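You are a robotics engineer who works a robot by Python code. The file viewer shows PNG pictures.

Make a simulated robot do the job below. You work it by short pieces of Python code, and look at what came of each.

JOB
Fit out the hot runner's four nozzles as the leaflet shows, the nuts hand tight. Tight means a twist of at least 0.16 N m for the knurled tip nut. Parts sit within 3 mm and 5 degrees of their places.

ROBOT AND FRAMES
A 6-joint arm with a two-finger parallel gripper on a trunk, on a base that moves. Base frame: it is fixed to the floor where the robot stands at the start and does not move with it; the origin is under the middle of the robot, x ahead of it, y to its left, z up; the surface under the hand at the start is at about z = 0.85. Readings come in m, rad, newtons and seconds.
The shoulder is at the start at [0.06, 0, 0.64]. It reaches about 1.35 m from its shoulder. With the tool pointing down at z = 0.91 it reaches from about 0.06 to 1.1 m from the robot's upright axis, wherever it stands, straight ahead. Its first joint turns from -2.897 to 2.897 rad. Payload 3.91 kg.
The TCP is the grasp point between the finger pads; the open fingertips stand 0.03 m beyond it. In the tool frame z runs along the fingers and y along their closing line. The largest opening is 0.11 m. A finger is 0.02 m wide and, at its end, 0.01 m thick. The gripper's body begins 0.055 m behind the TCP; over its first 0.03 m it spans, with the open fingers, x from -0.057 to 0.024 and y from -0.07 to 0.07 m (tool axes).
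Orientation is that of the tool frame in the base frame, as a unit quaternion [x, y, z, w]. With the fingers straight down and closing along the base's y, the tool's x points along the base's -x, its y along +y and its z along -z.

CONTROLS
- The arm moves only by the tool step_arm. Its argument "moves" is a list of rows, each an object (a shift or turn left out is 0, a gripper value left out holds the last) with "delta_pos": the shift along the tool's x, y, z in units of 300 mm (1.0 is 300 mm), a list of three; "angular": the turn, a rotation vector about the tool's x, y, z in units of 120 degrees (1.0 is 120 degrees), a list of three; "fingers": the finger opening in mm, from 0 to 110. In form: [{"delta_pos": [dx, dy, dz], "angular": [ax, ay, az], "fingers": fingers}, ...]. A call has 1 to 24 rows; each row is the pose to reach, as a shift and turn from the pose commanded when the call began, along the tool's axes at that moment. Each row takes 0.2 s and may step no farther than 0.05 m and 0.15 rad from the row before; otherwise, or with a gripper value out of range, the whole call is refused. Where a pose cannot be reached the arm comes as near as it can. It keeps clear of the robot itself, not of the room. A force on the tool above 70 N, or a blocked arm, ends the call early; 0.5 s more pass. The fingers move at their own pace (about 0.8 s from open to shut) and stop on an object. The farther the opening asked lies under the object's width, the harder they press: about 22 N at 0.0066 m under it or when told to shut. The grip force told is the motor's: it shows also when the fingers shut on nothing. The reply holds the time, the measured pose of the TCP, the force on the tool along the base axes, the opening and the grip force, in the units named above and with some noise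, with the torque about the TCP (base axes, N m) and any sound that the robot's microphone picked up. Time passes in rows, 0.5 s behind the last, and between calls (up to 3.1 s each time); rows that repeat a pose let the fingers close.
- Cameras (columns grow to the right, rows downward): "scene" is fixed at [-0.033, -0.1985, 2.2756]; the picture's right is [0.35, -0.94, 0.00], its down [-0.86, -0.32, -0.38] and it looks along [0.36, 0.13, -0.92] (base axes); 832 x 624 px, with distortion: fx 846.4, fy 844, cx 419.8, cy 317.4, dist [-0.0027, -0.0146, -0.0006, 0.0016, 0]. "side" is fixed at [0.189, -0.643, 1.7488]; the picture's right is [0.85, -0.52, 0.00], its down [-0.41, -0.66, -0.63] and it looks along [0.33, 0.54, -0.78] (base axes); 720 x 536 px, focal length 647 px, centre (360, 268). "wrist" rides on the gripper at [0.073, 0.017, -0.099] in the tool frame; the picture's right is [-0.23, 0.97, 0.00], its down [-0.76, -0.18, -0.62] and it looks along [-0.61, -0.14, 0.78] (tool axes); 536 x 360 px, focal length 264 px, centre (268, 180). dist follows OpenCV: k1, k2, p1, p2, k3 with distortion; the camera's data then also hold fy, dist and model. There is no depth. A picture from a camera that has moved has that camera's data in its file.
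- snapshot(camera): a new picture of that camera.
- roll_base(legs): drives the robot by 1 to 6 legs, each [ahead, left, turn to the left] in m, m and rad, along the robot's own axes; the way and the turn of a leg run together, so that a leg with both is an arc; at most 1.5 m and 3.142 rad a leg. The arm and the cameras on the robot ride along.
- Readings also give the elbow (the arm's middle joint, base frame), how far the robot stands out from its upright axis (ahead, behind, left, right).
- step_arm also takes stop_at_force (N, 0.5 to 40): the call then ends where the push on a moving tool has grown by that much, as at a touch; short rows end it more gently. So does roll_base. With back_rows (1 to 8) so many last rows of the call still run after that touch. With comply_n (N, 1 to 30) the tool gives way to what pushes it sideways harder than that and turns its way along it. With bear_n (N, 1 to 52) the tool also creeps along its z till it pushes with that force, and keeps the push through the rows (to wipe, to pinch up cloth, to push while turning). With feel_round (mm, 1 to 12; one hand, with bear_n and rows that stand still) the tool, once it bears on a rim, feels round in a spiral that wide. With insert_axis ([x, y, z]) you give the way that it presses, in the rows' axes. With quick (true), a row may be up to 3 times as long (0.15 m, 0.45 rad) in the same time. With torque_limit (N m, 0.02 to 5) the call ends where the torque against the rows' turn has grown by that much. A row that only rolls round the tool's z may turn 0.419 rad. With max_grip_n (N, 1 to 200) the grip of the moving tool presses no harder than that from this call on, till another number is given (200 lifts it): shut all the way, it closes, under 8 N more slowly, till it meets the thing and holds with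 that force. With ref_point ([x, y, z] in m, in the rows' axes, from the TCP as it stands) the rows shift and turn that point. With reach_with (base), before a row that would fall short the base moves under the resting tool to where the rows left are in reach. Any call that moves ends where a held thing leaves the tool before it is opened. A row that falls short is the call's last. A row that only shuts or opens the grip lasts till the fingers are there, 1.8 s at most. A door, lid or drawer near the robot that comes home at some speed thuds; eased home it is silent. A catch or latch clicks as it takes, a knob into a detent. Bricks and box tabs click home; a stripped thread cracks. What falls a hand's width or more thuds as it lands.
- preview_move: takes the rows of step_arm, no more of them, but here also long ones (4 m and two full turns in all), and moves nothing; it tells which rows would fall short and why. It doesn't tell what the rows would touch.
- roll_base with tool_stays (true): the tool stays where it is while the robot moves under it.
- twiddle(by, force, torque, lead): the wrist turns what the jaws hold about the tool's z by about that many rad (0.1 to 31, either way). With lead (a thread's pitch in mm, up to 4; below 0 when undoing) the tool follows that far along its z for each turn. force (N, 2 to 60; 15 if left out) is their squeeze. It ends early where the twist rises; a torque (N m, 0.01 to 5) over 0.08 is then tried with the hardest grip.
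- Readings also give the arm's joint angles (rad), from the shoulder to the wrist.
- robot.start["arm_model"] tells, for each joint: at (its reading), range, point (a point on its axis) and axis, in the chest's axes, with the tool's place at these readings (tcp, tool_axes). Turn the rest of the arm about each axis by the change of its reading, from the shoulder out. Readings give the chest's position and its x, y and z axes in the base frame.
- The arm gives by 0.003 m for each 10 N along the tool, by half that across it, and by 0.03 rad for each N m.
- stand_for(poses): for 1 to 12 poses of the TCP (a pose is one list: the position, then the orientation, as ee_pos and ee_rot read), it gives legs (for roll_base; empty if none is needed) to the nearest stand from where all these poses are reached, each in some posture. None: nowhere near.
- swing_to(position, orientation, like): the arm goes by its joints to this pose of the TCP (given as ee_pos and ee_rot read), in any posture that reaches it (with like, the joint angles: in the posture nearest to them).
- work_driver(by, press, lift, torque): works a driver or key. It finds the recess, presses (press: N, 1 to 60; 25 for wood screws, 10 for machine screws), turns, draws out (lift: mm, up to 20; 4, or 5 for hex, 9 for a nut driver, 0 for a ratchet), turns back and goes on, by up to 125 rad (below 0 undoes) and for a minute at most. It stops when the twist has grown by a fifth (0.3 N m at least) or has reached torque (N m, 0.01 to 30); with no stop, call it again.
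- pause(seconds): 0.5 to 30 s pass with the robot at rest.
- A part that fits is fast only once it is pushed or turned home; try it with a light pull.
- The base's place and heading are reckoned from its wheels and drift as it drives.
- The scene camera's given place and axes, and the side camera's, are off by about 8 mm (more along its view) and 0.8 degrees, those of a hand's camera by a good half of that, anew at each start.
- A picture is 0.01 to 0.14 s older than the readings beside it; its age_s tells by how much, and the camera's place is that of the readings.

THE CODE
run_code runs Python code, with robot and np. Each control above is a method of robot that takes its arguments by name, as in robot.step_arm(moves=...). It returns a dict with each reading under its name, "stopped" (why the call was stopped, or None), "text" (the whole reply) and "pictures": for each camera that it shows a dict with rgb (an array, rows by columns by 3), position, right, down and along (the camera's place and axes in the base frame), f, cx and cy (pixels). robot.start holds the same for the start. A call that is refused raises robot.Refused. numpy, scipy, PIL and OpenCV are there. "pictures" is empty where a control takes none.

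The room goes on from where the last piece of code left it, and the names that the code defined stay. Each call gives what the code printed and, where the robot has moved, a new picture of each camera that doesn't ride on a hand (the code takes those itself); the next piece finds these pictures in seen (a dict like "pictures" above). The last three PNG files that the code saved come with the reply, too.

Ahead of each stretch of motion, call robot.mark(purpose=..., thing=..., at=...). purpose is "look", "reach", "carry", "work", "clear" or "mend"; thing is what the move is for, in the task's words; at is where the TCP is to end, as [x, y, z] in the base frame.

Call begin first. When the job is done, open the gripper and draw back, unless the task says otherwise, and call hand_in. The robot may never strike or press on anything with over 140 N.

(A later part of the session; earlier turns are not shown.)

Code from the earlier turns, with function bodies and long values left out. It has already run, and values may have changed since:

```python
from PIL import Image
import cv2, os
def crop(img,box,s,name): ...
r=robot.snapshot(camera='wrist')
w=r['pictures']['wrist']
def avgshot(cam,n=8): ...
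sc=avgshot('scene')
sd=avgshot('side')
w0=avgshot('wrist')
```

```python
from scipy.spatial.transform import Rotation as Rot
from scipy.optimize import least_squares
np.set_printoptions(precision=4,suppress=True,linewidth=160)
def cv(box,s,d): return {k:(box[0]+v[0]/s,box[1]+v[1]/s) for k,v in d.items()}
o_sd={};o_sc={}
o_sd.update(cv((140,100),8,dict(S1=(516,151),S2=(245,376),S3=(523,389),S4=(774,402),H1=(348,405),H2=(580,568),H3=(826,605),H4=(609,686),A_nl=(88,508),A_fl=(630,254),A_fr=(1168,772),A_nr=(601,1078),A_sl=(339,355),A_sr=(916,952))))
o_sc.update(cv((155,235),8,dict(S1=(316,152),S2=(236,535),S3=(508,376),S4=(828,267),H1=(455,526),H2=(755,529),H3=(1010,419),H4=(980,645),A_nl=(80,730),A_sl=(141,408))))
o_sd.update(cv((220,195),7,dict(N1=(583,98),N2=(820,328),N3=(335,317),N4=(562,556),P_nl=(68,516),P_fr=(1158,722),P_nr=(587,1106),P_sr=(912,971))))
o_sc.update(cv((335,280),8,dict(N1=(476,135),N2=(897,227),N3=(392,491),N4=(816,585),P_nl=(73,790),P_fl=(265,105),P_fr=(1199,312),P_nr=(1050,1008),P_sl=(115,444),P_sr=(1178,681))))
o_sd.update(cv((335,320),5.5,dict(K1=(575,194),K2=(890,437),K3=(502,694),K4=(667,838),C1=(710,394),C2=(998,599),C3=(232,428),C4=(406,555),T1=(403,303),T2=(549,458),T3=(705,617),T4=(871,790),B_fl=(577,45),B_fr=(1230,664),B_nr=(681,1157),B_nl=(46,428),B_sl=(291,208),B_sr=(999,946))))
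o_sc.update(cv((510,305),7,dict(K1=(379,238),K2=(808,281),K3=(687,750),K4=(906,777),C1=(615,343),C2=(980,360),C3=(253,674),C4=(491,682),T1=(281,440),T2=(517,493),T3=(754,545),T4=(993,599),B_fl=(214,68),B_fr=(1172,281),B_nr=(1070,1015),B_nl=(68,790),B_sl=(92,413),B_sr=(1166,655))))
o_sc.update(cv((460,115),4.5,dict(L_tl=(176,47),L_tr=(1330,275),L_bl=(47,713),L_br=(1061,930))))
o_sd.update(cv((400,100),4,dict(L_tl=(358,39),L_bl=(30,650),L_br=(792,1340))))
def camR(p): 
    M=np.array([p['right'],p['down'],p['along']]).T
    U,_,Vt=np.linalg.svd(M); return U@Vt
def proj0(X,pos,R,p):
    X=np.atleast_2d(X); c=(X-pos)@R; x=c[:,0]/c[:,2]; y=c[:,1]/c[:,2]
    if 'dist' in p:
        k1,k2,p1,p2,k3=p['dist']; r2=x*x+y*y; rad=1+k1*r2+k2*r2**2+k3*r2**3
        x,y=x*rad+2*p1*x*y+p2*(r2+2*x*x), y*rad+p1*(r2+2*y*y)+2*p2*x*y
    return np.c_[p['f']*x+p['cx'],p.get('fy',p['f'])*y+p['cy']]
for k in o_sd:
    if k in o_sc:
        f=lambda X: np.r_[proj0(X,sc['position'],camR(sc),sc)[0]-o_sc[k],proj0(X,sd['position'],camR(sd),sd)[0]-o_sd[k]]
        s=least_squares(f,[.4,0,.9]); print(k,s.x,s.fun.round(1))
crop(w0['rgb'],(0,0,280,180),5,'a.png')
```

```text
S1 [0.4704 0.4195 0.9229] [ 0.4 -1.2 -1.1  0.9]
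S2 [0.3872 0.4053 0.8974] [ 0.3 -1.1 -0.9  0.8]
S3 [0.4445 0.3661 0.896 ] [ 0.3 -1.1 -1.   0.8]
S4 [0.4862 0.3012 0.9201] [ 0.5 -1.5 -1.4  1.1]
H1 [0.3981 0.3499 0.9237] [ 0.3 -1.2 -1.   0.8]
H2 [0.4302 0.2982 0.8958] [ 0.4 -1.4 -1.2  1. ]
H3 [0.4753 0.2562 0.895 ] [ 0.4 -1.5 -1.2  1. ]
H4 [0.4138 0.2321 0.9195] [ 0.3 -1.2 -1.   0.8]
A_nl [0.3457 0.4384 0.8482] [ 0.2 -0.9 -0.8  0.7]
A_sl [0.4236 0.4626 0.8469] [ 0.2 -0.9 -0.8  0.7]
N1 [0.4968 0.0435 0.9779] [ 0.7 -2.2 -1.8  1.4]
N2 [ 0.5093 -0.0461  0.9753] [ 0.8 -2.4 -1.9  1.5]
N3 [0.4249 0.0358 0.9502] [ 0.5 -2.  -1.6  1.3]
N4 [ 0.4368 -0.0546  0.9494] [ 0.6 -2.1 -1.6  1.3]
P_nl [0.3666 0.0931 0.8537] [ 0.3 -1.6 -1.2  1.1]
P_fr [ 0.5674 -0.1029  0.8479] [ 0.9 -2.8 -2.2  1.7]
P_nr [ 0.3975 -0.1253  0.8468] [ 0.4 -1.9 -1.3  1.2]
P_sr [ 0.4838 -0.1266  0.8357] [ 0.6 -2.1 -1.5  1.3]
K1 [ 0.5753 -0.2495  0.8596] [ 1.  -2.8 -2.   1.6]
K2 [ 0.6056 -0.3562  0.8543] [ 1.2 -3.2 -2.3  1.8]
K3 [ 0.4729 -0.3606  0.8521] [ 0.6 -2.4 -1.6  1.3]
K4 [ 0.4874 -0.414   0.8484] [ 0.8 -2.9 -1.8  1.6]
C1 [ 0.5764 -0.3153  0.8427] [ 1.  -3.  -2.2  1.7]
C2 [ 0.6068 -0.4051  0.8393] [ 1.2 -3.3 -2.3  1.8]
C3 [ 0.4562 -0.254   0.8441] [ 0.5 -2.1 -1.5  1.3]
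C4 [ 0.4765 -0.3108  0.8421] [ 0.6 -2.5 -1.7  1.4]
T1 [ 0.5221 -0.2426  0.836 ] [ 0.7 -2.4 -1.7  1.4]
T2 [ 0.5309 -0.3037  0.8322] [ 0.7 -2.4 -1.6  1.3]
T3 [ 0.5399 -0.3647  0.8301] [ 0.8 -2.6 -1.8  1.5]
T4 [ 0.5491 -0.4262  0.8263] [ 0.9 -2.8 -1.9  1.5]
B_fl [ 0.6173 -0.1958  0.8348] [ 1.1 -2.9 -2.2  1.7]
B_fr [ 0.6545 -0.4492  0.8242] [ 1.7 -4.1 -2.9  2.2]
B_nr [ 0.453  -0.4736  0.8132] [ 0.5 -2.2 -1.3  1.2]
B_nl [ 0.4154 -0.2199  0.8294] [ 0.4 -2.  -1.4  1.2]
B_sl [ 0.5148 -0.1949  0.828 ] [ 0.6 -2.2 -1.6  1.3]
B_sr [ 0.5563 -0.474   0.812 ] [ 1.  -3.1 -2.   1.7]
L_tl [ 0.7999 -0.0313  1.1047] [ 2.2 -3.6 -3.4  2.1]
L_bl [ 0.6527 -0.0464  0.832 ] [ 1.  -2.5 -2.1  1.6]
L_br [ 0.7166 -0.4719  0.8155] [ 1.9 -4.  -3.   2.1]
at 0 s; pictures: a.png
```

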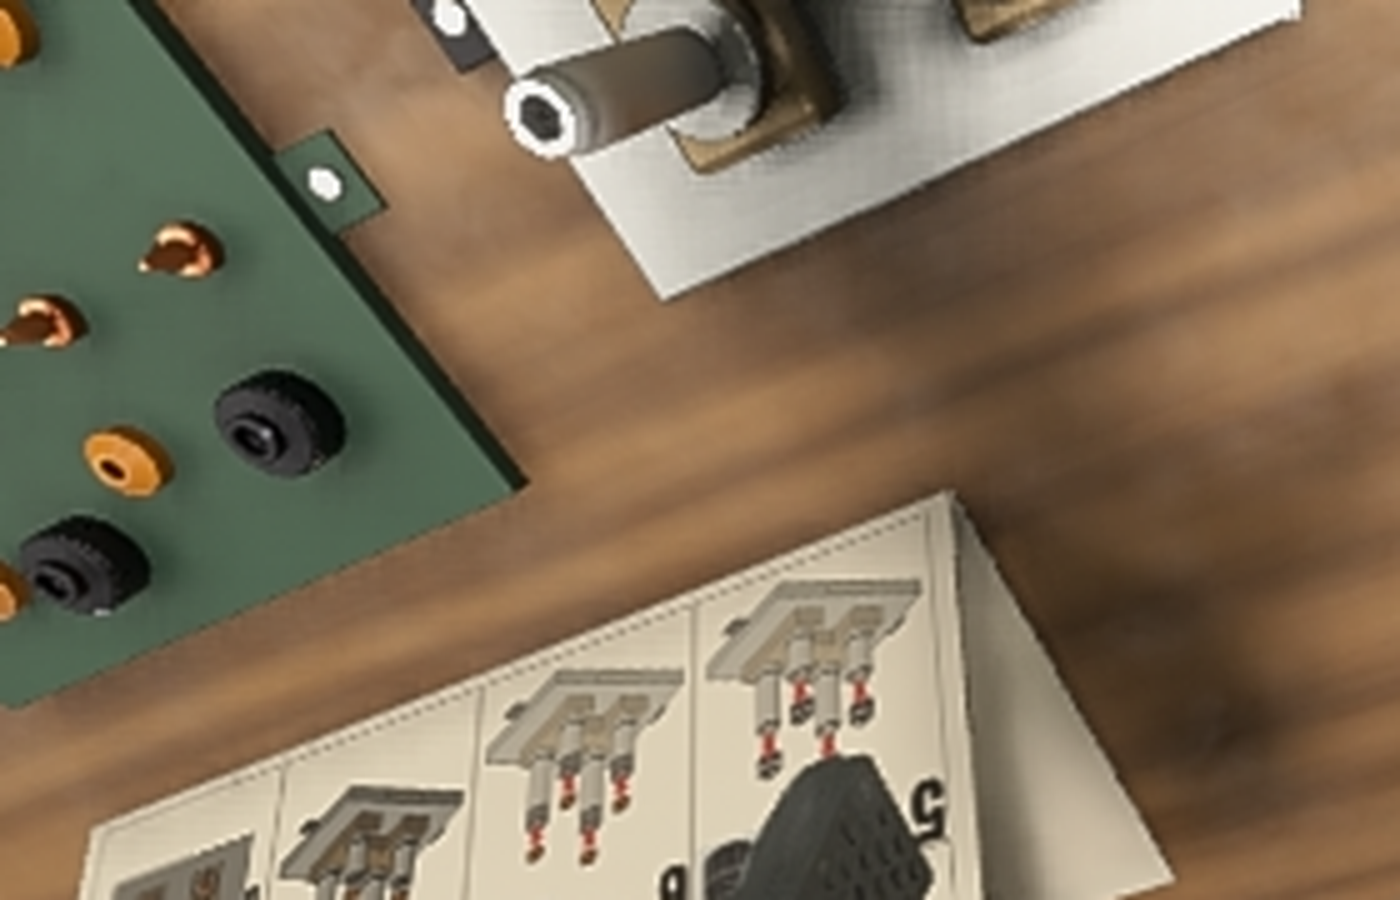

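```python
o_w0=cv((0,0),5,dict(N2=(541,116),P_fr=(665,300),P_fl=(1303,18),P_sr=(450,18),B_sl=(324,183),B_fl=(514,491),K1=(254,437),K2=(55,582),C1=(112,470),L_bl=(950,491)))
views=[('scene',sc,o_sc,0.3),('side',sd,o_sd,0.3),('wrist',w0,o_w0,0.4)]
groups=[['S1','S4'],['S2','S3'],['H1','H4'],['H2','H3'],['N1','N2'],['N3','N4'],['K1','K2','K3','K4'],['C1','C2','C3','C4'],['T1','T2','T3','T4'],
 ['A_nl','A_fl','A_fr','A_nr'],['B_fl','B_fr','B_nr','B_nl'],['P_nl','P_fl','P_fr','P_nr'],['A_sl','A_sr','B_sl','B_sr']]
CAMI={'scene':0,'side':1,'wrist':2}
cal=np.zeros((3,6)); PT={}
extra=[]  # functions PT,cal -> residual array
def campose(name,p,c=None):
    c=cal if c is None else c
    d=c[CAMI[name]]; R=camR(p)
    return p['position']+R@d[:3], R@Rot.from_rotvec(d[3:]).as_matrix()
def proj(name,p,X,c=None):
    pos,R=campose(name,p,c); return proj0(X,pos,R,p)
def ray(name,p,uv,c=None):
    pos,R=campose(name,p,c)
    K=np.array([[p['f'],0,p['cx']],[0,p.get('fy',p['f']),p['cy']],[0,0,1]])
    xy=cv2.undistortPoints(np.array(uv,float).reshape(-1,1,2),K,np.array(p.get('dist',np.zeros(5)),float)).reshape(-1,2)
    d=np.c_[xy,np.ones(len(xy))]@R.T
    return pos,d
def atz(name,p,uv,z):
    pos,d=ray(name,p,uv); t=(z-pos[2])/d[:,2]; X=pos+d*t[:,None]; return X[0] if np.ndim(uv)==1 else X
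def BA(verbose=True):
    global cal,PT,COV
    names=sorted(set(k for v in views for k in v[2]))
    x0=[]
    for k in names:
        if k in PT: x0.append(PT[k])
        else:
            v=[v for v in views if k in v[2]][0]; x0.append(atz(v[0],v[1],v[2][k],0.87))
    x0=np.array(x0); idx={k:i for i,k in enumerate(names)}
    vv=[(n,p,[idx[k] for k in o],np.array(list(o.values())),s) for n,p,o,s in views]
    sig=np.array([[.006,.006,.01,.01,.01,.01],[.006,.006,.01,.01,.01,.01],[.003,.003,.005,.006,.006,.006]])
    def f(x):
        c=x[:18].reshape(3,6); X=x[18:].reshape(-1,3); r=[(c/sig).ravel()]
        for n,p,ii,uv,s in vv: r.append(((proj(n,p,X[ii],c)-uv)/s).ravel())
        for g in groups:
            ii=[idx[k] for k in g if k in idx]
            if len(ii)>1: z=X[ii,2]; r.append((z-z.mean())/0.0003)
        r.append(((X-x0)/0.3).ravel())
        D={k:X[i] for k,i in idx.items()}
        for e in extra: r.append(np.ravel(e(D,c)))
        return np.concatenate(r)
    s=least_squares(f,np.r_[cal.ravel(),x0.ravel()],loss='soft_l1',f_scale=2,x_scale=0.01)
    cal=s.x[:18].reshape(3,6); PT={k:s.x[18+3*i:21+3*i] for k,i in idx.items()}
    C=np.linalg.inv(s.jac.T@s.jac); sg=np.sqrt(np.diag(C))
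    if verbose:
        print('cal',cal); print('sig',sg[:18].reshape(3,6))
        for n,p,o,_ in views:
            e=np.array([proj(n,p,PT[k])[0]-o[k] for k in o]); m=np.linalg.norm(e,axis=1)
            print(n,'rms',np.sqrt((e**2).mean()).round(2),'max',list(o)[m.argmax()],m.max().round(2))
        for k in names:
            if verbose==2 or '_' not in k: print(k,PT[k],(sg[18+3*idx[k]:21+3*idx[k]]*1000).round(1))
BA(2)
```

```text
cal [[ 0.005  -0.0037 -0.0043  0.0013  0.0068 -0.0011]
 [ 0.002   0.0022  0.0094 -0.0018  0.0037  0.0028]
 [ 0.0008 -0.0013 -0.0036  0.0021  0.0002  0.0038]]
sig [[0.0043 0.0044 0.0081 0.0033 0.0032 0.0041]
 [0.0041 0.0041 0.0063 0.0029 0.0034 0.0039]
 [0.0029 0.0028 0.0046 0.0042 0.0042 0.0043]]
scene rms 0.14 max B_fr 0.57
side rms 0.13 max B_fr 0.45
wrist rms 0.21 max B_fl 0.48
A_fl [0.5131 0.4463 0.848 ] [4.9 5.4 6.8]
A_fr [0.5444 0.1978 0.848 ] [4.6 4.1 6.8]
A_nl [0.3545 0.4264 0.848 ] [4.6 5.  6.8]
A_nr [0.3865 0.1782 0.848 ] [4.2 3.9 6.8]
A_sl [0.4322 0.4506 0.8467] [4.7 5.1 6.5]
A_sr [0.4663 0.1771 0.8468] [4.2 3.8 6.5]
B_fl [ 0.6158 -0.2089  0.8508] [4.4 3.8 6.4]
B_fr [ 0.6465 -0.4582  0.8508] [4.8 5.  6.5]
B_nl [ 0.4162 -0.2335  0.8507] [3.9 3.7 6.5]
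B_nr [ 0.4472 -0.4819  0.8507] [4.2 5.  6.5]
B_sl [ 0.5143 -0.2087  0.8468] [4.1 3.7 6.5]
B_sr [ 0.5478 -0.4824  0.8467] [4.5 5.  6.5]
C1 [ 0.5727 -0.3273  0.8653] [4.3 4.2 6.4]
C2 [ 0.6003 -0.4152  0.8653] [4.5 4.7 6.4]
C3 [ 0.4558 -0.2669  0.8653] [4.  3.8 6.4]
C4 [ 0.4748 -0.3228  0.8653] [4.  4.1 6.4]
H1 [0.4066 0.339  0.9226] [4.3 4.3 6.1]
H2 [0.4378 0.286  0.8971] [4.3 4.  6.3]
H3 [0.4823 0.2437 0.8971] [4.3 3.8 6.3]
H4 [0.4208 0.2193 0.9225] [4.1 3.7 6.1]
K1 [ 0.5734 -0.262   0.8775] [4.2 3.9 6.3]
K2 [ 0.6006 -0.3673  0.8774] [4.4 4.4 6.3]
K3 [ 0.4702 -0.3717  0.8775] [4.  4.3 6.3]
K4 [ 0.4829 -0.4239  0.8775] [4.1 4.6 6.3]
L_bl [ 0.654  -0.0602  0.8427] [4.6 3.4 6.6]
L_br [ 0.7057 -0.4804  0.8446] [5.1 5.2 6.9]
L_tl [ 0.8046 -0.0414  1.1052] [5.  3.5 5.3]
L_tr [ 1.0276 -0.5115  0.8798] [178.   52.3 235.9]
N1 [0.5016 0.031  0.9829] [3.9 3.1 5.5]
N2 [ 0.5125 -0.0589  0.9829] [3.8 3.1 5.5]
N3 [0.4298 0.0225 0.9573] [3.8 3.1 5.8]
N4 [ 0.4409 -0.0674  0.9574] [3.8 3.1 5.8]
P_fl [0.542  0.1014 0.8607] [4.2 3.4 6.4]
P_fr [ 0.5686 -0.1166  0.8608] [4.2 3.4 6.3]
P_nl [0.3726 0.0794 0.8608] [3.9 3.3 6.3]
P_nr [ 0.4007 -0.1388  0.8608] [3.9 3.4 6.3]
P_sl [0.448  0.0994 0.871 ] [ 94.4  59.7 278.5]
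P_sr [ 0.4855 -0.1406  0.851 ] [4.  3.4 6.4]
S1 [0.4792 0.4089 0.921 ] [4.6 4.7 6.2]
S2 [0.3959 0.3942 0.8964] [4.4 4.6 6.4]
S3 [0.4525 0.3542 0.8963] [4.4 4.4 6.4]
S4 [0.4936 0.2892 0.9209] [4.4 4.  6.2]
T1 [ 0.5209 -0.2556  0.8558] [4.1 3.8 6.4]
T2 [ 0.5278 -0.316   0.8558] [4.2 4.1 6.4]
T3 [ 0.5356 -0.3757  0.8558] [4.3 4.4 6.4]
T4 [ 0.5428 -0.4359  0.8558] [4.3 4.8 6.4]
at 0 s; pictures: none, as the robot has not moved
```

```python
from PIL import ImageDraw
last=robot.start
def toolpose(r=None):
    r=r or last
    return np.array(r['ee_pos']),Rot.from_quat(r['ee_rot']).as_matrix()
tp,tR=toolpose()
print((w0['position']-tp)@tR, tR.T@camR(w0))
def overlay(name,p,box,s,polys,fn,pts=None):
    im=Image.fromarray(p['rgb']).crop(box); im=im.resize((int(im.width*s),int(im.height*s)),Image.BICUBIC); d=ImageDraw.Draw(im)
    for P in polys:
        uv=(proj(name,p,np.array(P))-box[:2])*s
        d.line([tuple(q) for q in uv],fill=(255,0,255),width=1)
    for k,X in (pts or {}).items():
        q=(proj(name,p,np.array(X))[0]-box[:2])*s
        d.line([(q[0]-5,q[1]),(q[0]+5,q[1])],fill=(0,255,255)); d.line([(q[0],q[1]-5),(q[0],q[1]+5)],fill=(0,255,255)); d.text((q[0]+6,q[1]+3),k,fill=(0,255,255))
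    im.save(fn)
def circ(c,r,n=40):
    t=np.linspace(0,2*np.pi,n); return np.c_[c[0]+r*np.cos(t),c[1]+r*np.sin(t),np.full(n,c[2])]
pol=[]
for sy in (-1,1):
    P=np.array([[-.01,.055,-.03],[-.01,.055,.03],[.01,.055,.03],[.01,.055,-.03],[.01,.065,-.03],[.01,.065,.03],[.01,.055,.03]])*[1,sy,1]
    pol.append(tp+P@tR.T)
overlay('wrist',w0,(80,135,220,265),8,pol,'a.png')
overlay('wrist',w0,(345,95,485,225),8,pol,'b.png')
pol=[]
for k in ['N1','N2','N3','N4']:
    x,y,z=PT[k]; pol+= [circ((x,y,z),.007),circ((x,y,z-.015),.009),circ((x,y,.893),.009),circ((x,y,.893),.017)]
overlay('side',sd,(240,195,370,335),8,pol,'c.png')
```

```text
[ 0.0742  0.0168 -0.0984] [[-0.2254 -0.7611 -0.6082]
 [ 0.9743 -0.1755 -0.1414]
 [ 0.0009 -0.6245  0.7811]]
at 0 s; pictures: a.png, b.png, c.png
```

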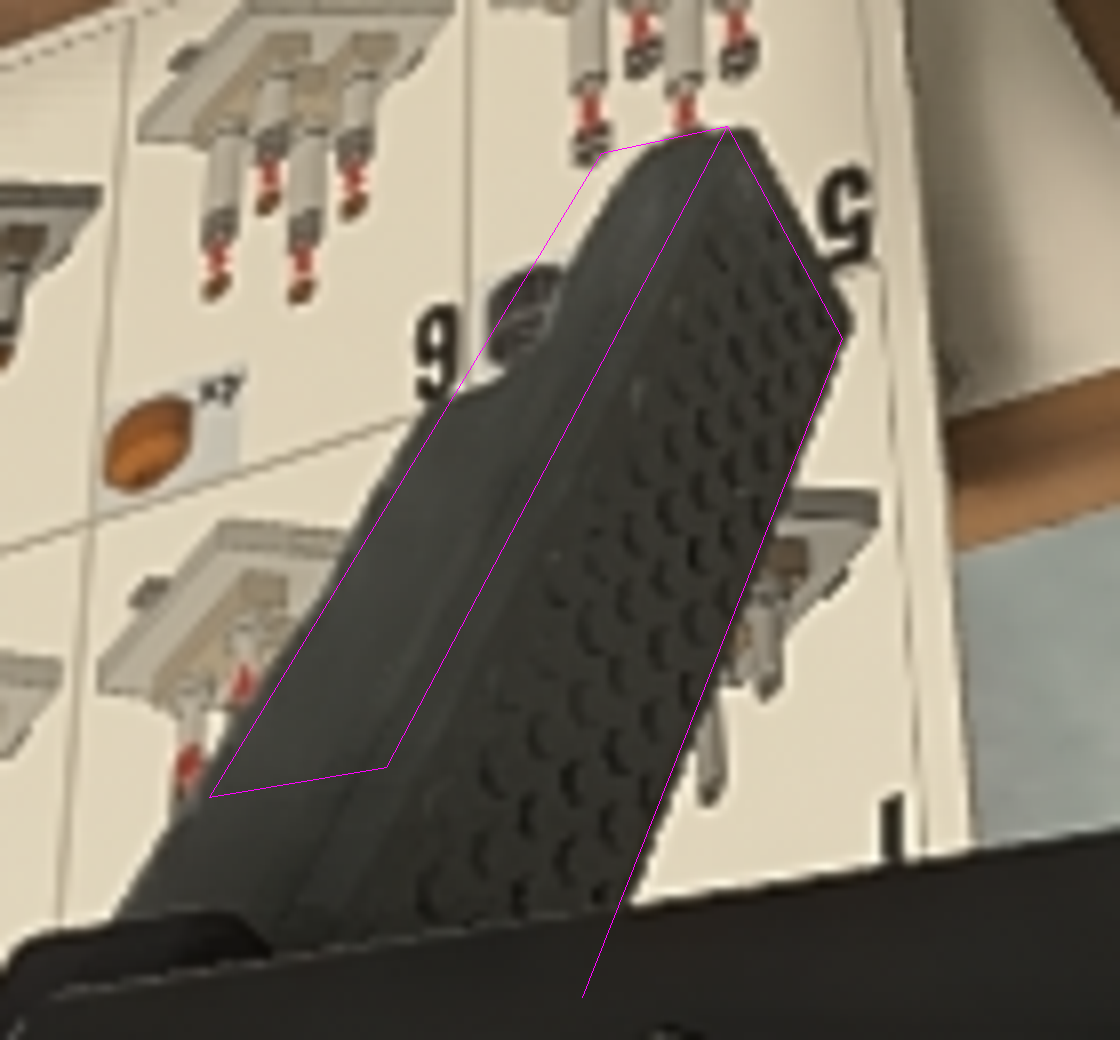

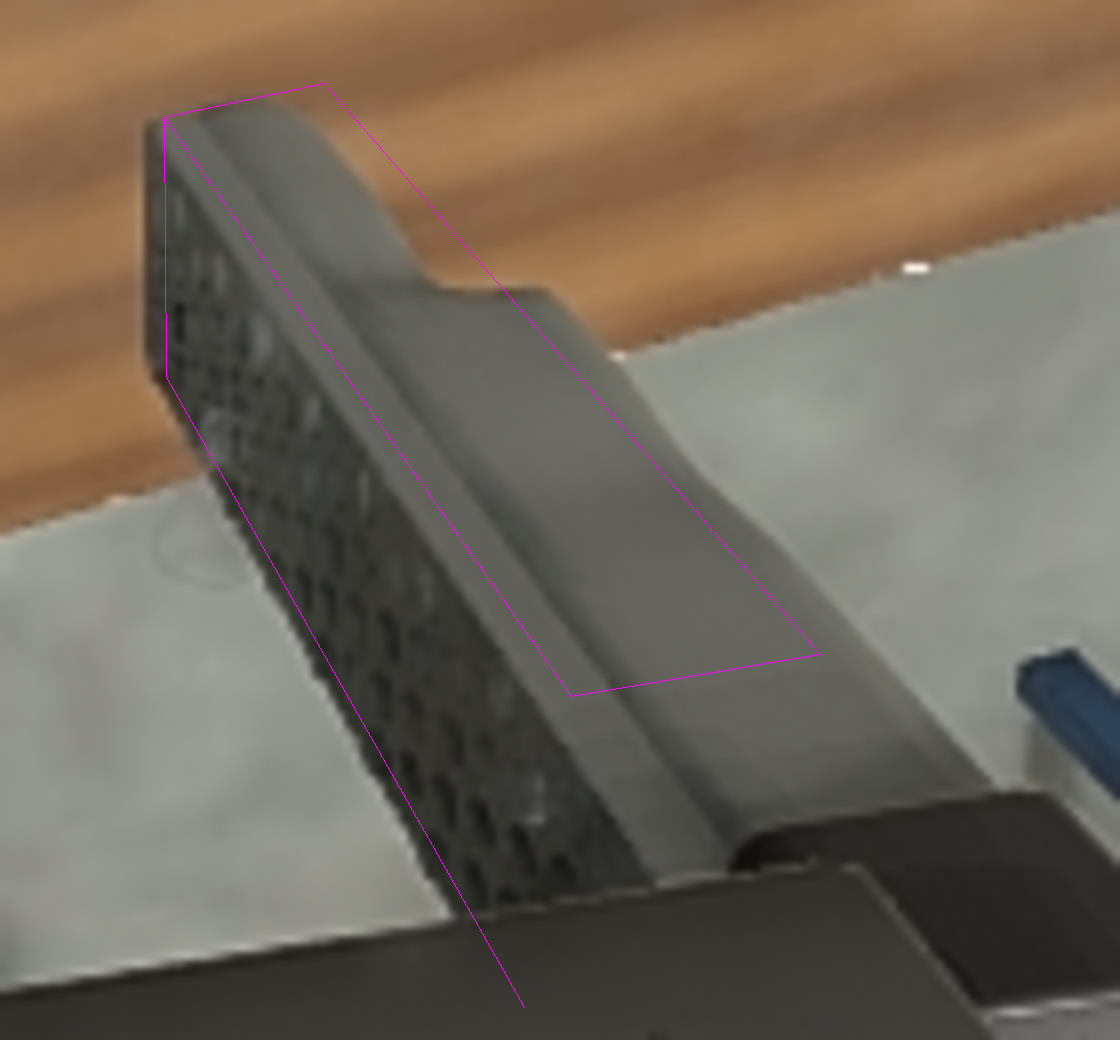

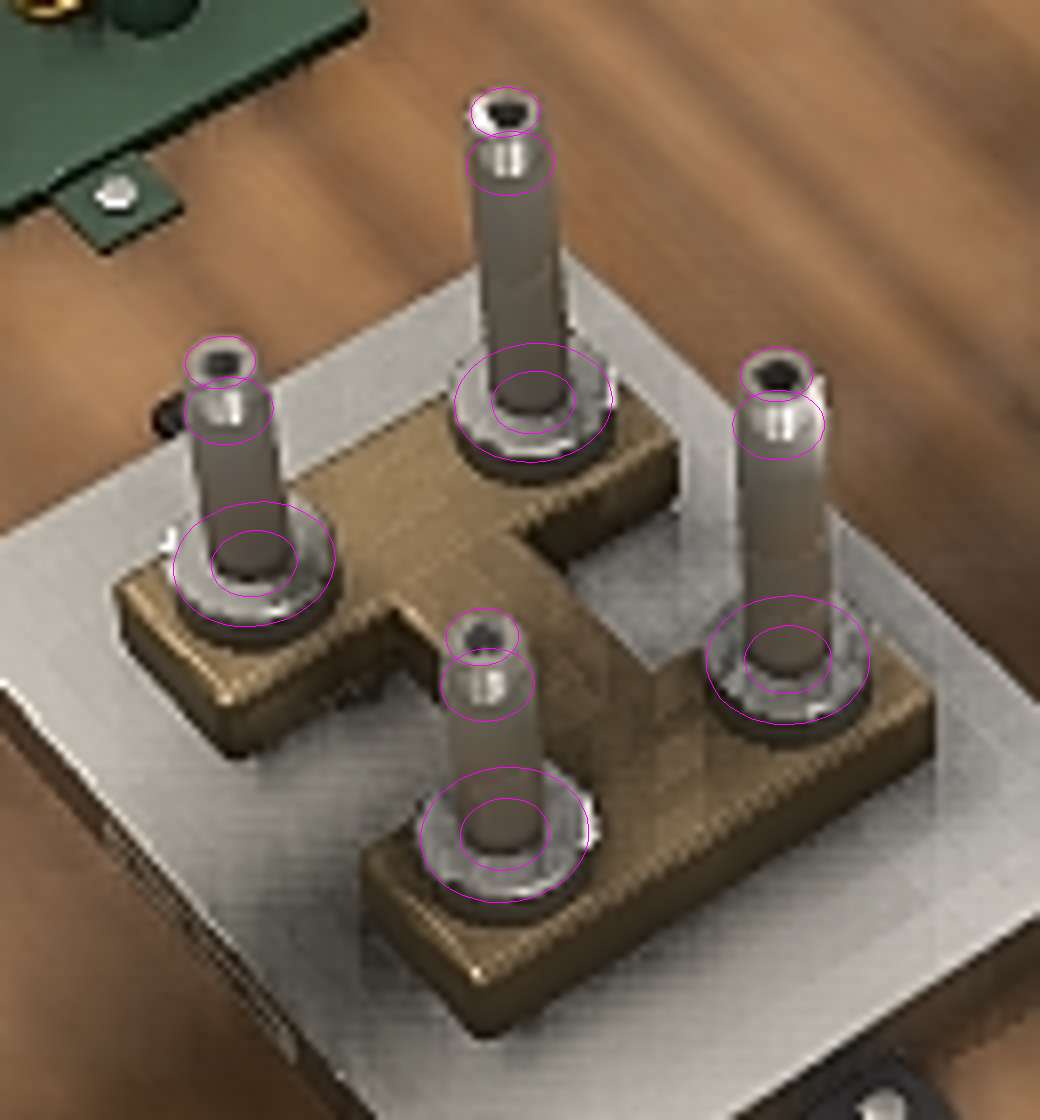

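```python
from scipy.interpolate import CubicSpline, PchipInterpolator
R0=np.diag([-1.,1,-1])
def Ryaw(deg): return Rot.from_euler('z',deg,degrees=True).as_matrix()@R0
def yaw_of(R): M=R@R0.T; return np.degrees(np.arctan2(M[1,0],M[0,0]))
LOG=[]
def show(r,tag=''):
    global last
    last=r; LOG.append(r['text'])
    p,R=toolpose(r)
    print(tag,'t',r['time_s'],'pos',p,'yaw %.1f'%yaw_of(R),'tilt',np.degrees(R[:2,2]).round(2),'F',r['contact_force'],'T',r['torque'],'open',r['opening'],'grip',r['grasp_force'],'stop:',r['stopped'])
    for l in r['text'].split('\n'):
        if not l.startswith(('time_s','ee_','contact_force','torque:','opening','grasp_force','joint angles','elbow','robot x','stands out','chest')) and l.strip(): print('   |',l)
    return r
def rows_from(poses,fing=None,base=None):
    p0,Rb=base or toolpose(); rows=[]
    for i,(p,R) in enumerate(poses):
        d={'delta_pos':[float(v) for v in Rb.T@(np.array(p)-p0)/0.3],'angular':[float(v) for v in Rot.from_matrix(Rb.T@R).as_rotvec()/np.radians(120)]}
        if fing is not None and fing[i] is not None: d['fingers']=float(fing[i])
        rows.append(d)
    return rows
def path(wps,R1,vmax=0.046,wmax=0.14,rot_span=(0,1),nmin=2,base=None,corner=0.03):
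    # polyline with rounded corners, eased ends
    p0,Rb=base or toolpose(); P=[p0]+[np.array(w,float) for w in wps]; Q=[P[0]]
    for i in range(1,len(P)-1):
        a,b,c=P[i-1],P[i],P[i+1]; la=np.linalg.norm(b-a); lc=np.linalg.norm(c-b)
        a2=b+(a-b)/max(la,1e-9)*min(corner,la/2); c2=b+(c-b)/max(lc,1e-9)*min(corner,lc/2)
        for t in np.linspace(0,1,12): Q.append((1-t)**2*a2+2*t*(1-t)*b+t*t*c2)
    Q.append(P[-1]); Q=np.array(Q); s=np.r_[0,np.cumsum(np.linalg.norm(np.diff(Q,axis=0),axis=1))]; L=s[-1]
    rv=Rot.from_matrix(Rb.T@R1).as_rotvec()
    for n in range(nmin,60):
        w=np.minimum(1,np.minimum(np.arange(1,n+1),np.arange(n,0,-1))/2.5); u=np.cumsum(w)/w.sum()
        ur=np.clip((u-rot_span[0])/(rot_span[1]-rot_span[0]),0,1)
        if L*np.diff(np.r_[0,u]).max()<=vmax and np.linalg.norm(rv)*np.diff(np.r_[0,ur]).max()<=wmax: break
    return [(np.array([np.interp(a*L,s,Q[:,j]) for j in range(3)]),Rb@Rot.from_rotvec(rv*b).as_matrix()) for a,b in zip(u,ur)]
def go(wps,R1,fingers=None,f_from=0,tag='',vmax=0.046,rot_span=(0,1),nmin=2,corner=0.03,base=None,**kw):
    ps=path(wps,R1,vmax=vmax,rot_span=rot_span,nmin=nmin,corner=corner,base=base)
    assert len(ps)<=24,len(ps)
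    fg=[fingers if i>=f_from else None for i in range(len(ps))]
    return show(robot.step_arm(moves=rows_from(ps,fg,base),**kw),tag)
W={}
def wshot(key,n=4):
    ps=[robot.snapshot(camera='wrist')['pictures']['wrist'] for i in range(n)]
    p=dict(ps[-1]); p['rgb']=np.mean([q['rgb'].astype(float) for q in ps],0).round().astype(np.uint8)
    p['allpos']=np.array([q['position'] for q in ps]); p['tool']=toolpose(); p['opening']=last['opening']; W[key]=p; return p
t=[PT['H4'][0],PT['H4'][1],0.995]
robot.mark(purpose='reach',thing='long heater',at=[t[0],t[1],0.93])
r=go([[t[0]+0.01,t[1]-0.005,1.05],t],Ryaw(0),fingers=44)
print(r['pictures'].keys())
w=wshot('h4'); print(w['allpos'],(w['position']-w['tool'][0])@w['tool'][1])
overlay('wrist',w,(0,0,536,360),2.5,[],'a.png',{k:v for k,v in PT.items() if k[0] in 'SHAN'})
```

```text
t 3.1 pos [0.4211 0.219  0.995 ] yaw -0.0 tilt [-0.34 -0.11] F [0.4, 0.3, -0.1] T [-0.01, 0.01, 0.01] open 0.044 grip 0.1 stop: None
   | joints allow a turn about the tool's z of: [2.443, -3.491]
dict_keys([])
[[0.3483 0.2344 1.0959]
 [0.3483 0.2344 1.0959]
 [0.3483 0.2344 1.0959]
 [0.3483 0.2344 1.0959]] [ 0.0734  0.0152 -0.1005]
at 3 s; pictures: scene, side, a.png
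```

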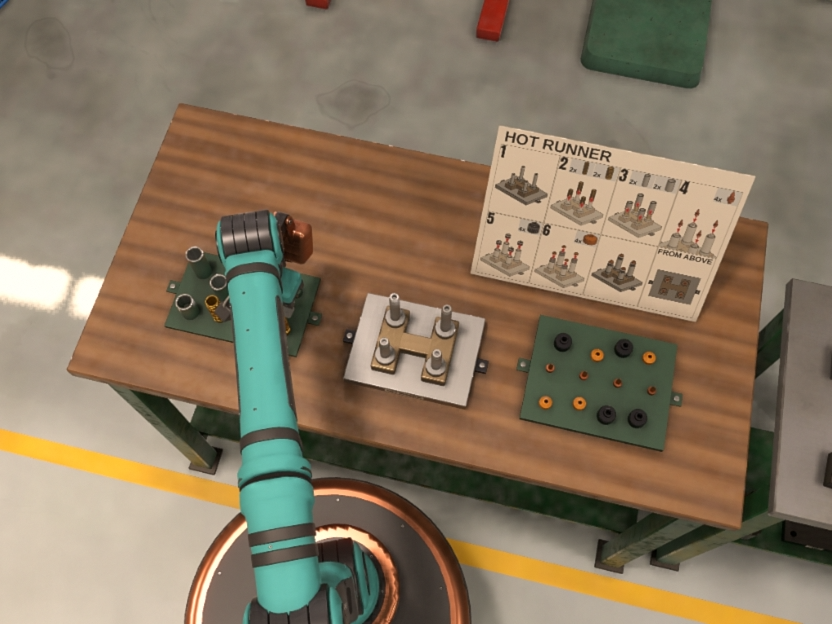

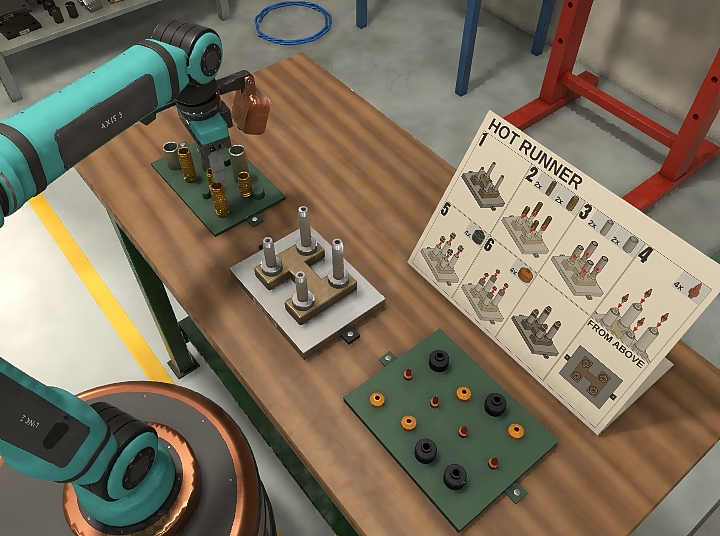

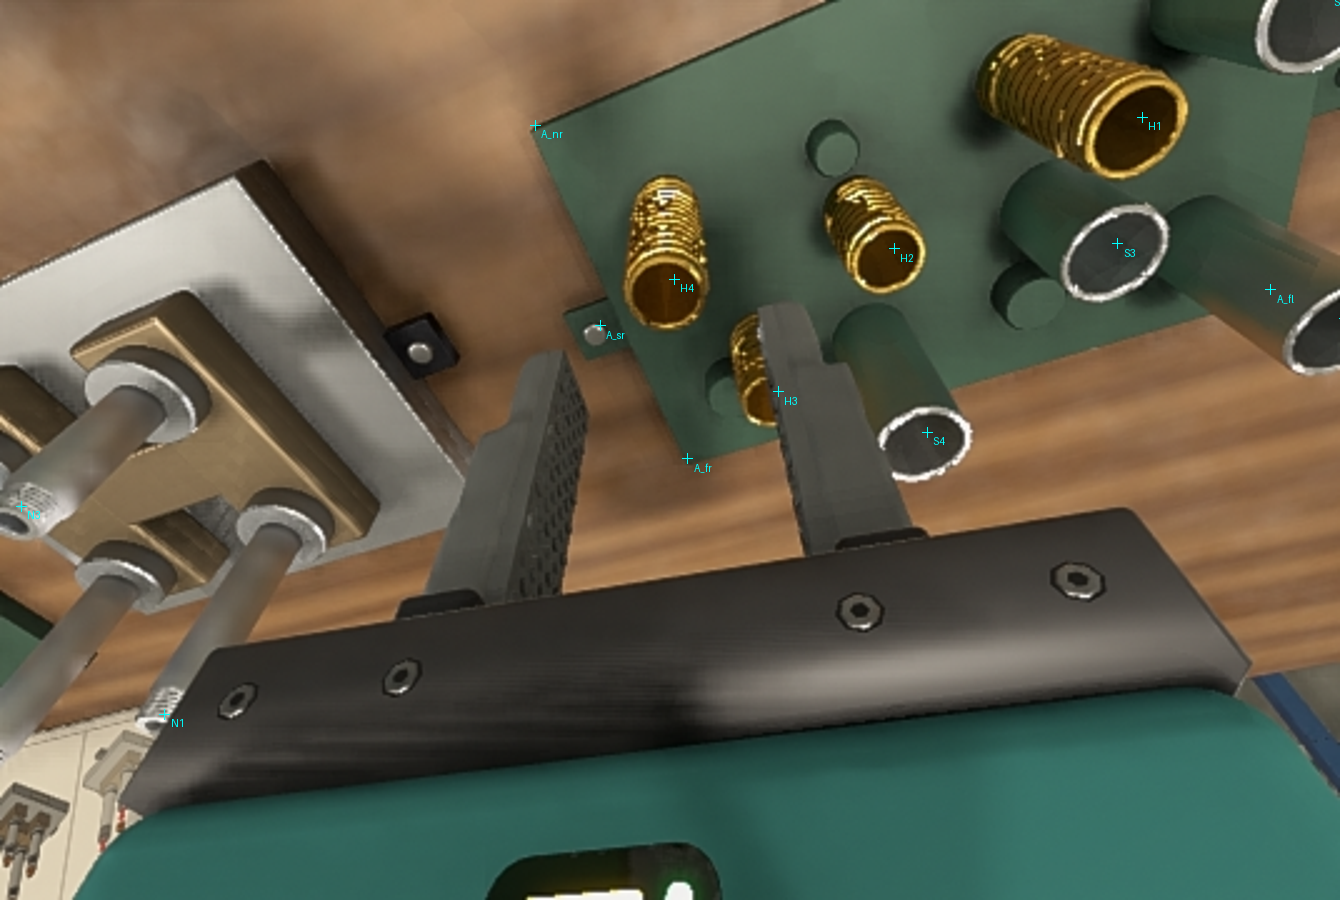

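```python
print(LOG[-1])
for p,(tp,tR) in ((w0,toolpose(robot.start)),(w,w['tool'])):
    print(tR.T@camR(p), (p['position']-tp)@tR, p['age_s'])
r=robot.preview_move(moves=[{'delta_pos':[0,0,0.1]}]); print(r)
w2=robot.snapshot(camera='wrist')['pictures']['wrist']; print(w2['position'],w2['age_s'])
crop(w['rgb'],(195,30,405,200),6,'a.png')
crop(w['rgb'],(380,0,536,160),7,'b.png')
crop(w['rgb'],(0,50,200,310),5,'c.png')
```

```text
time_s: 3.1
ee_pos: [0.4211, 0.219, 0.995]
ee_rot: [0.0, 1.0, -0.001, -0.003]
contact_force: [0.4, 0.3, -0.1]
torque: [-0.01, 0.01, 0.01]
opening: 0.044
grasp_force: 0.1
joint angles: [-0.546, -0.295, 0.0, 1.983, 0.002, 1.454, 0.546]
elbow: [-0.0456, -0.0675, 1.2218]
joints allow a turn about the tool's z of: [2.443, -3.491]
robot x, y, heading: [-0.0006, 0.0033, 0.003]
stands out: [0.535, 0.305, 0.305, 0.305]
chest position: [0.0601, 0.0007, 0.6404]
chest axes: [[1.0, 0.0, -0.0015], [0.0, 1.0, -0.0003], [0.0015, 0.0003, 1.0]]
[[-0.2254 -0.7611 -0.6082]
 [ 0.9743 -0.1755 -0.1414]
 [ 0.0009 -0.6245  0.7811]] [ 0.0742  0.0168 -0.0984] 0.029
[[-0.2281 -0.76   -0.6086]
 [ 0.9736 -0.1791 -0.1413]
 [-0.0016 -0.6248  0.7808]] [ 0.0734  0.0152 -0.1005] 0.04
{'stopped': None, 'text': 'every row is in reach', 'every row is in reach': '', 'pictures': {}}
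[0.3483 0.2344 1.0959] 0.04
at 3 s; pictures: scene, side, a.png, b.png, c.png
```

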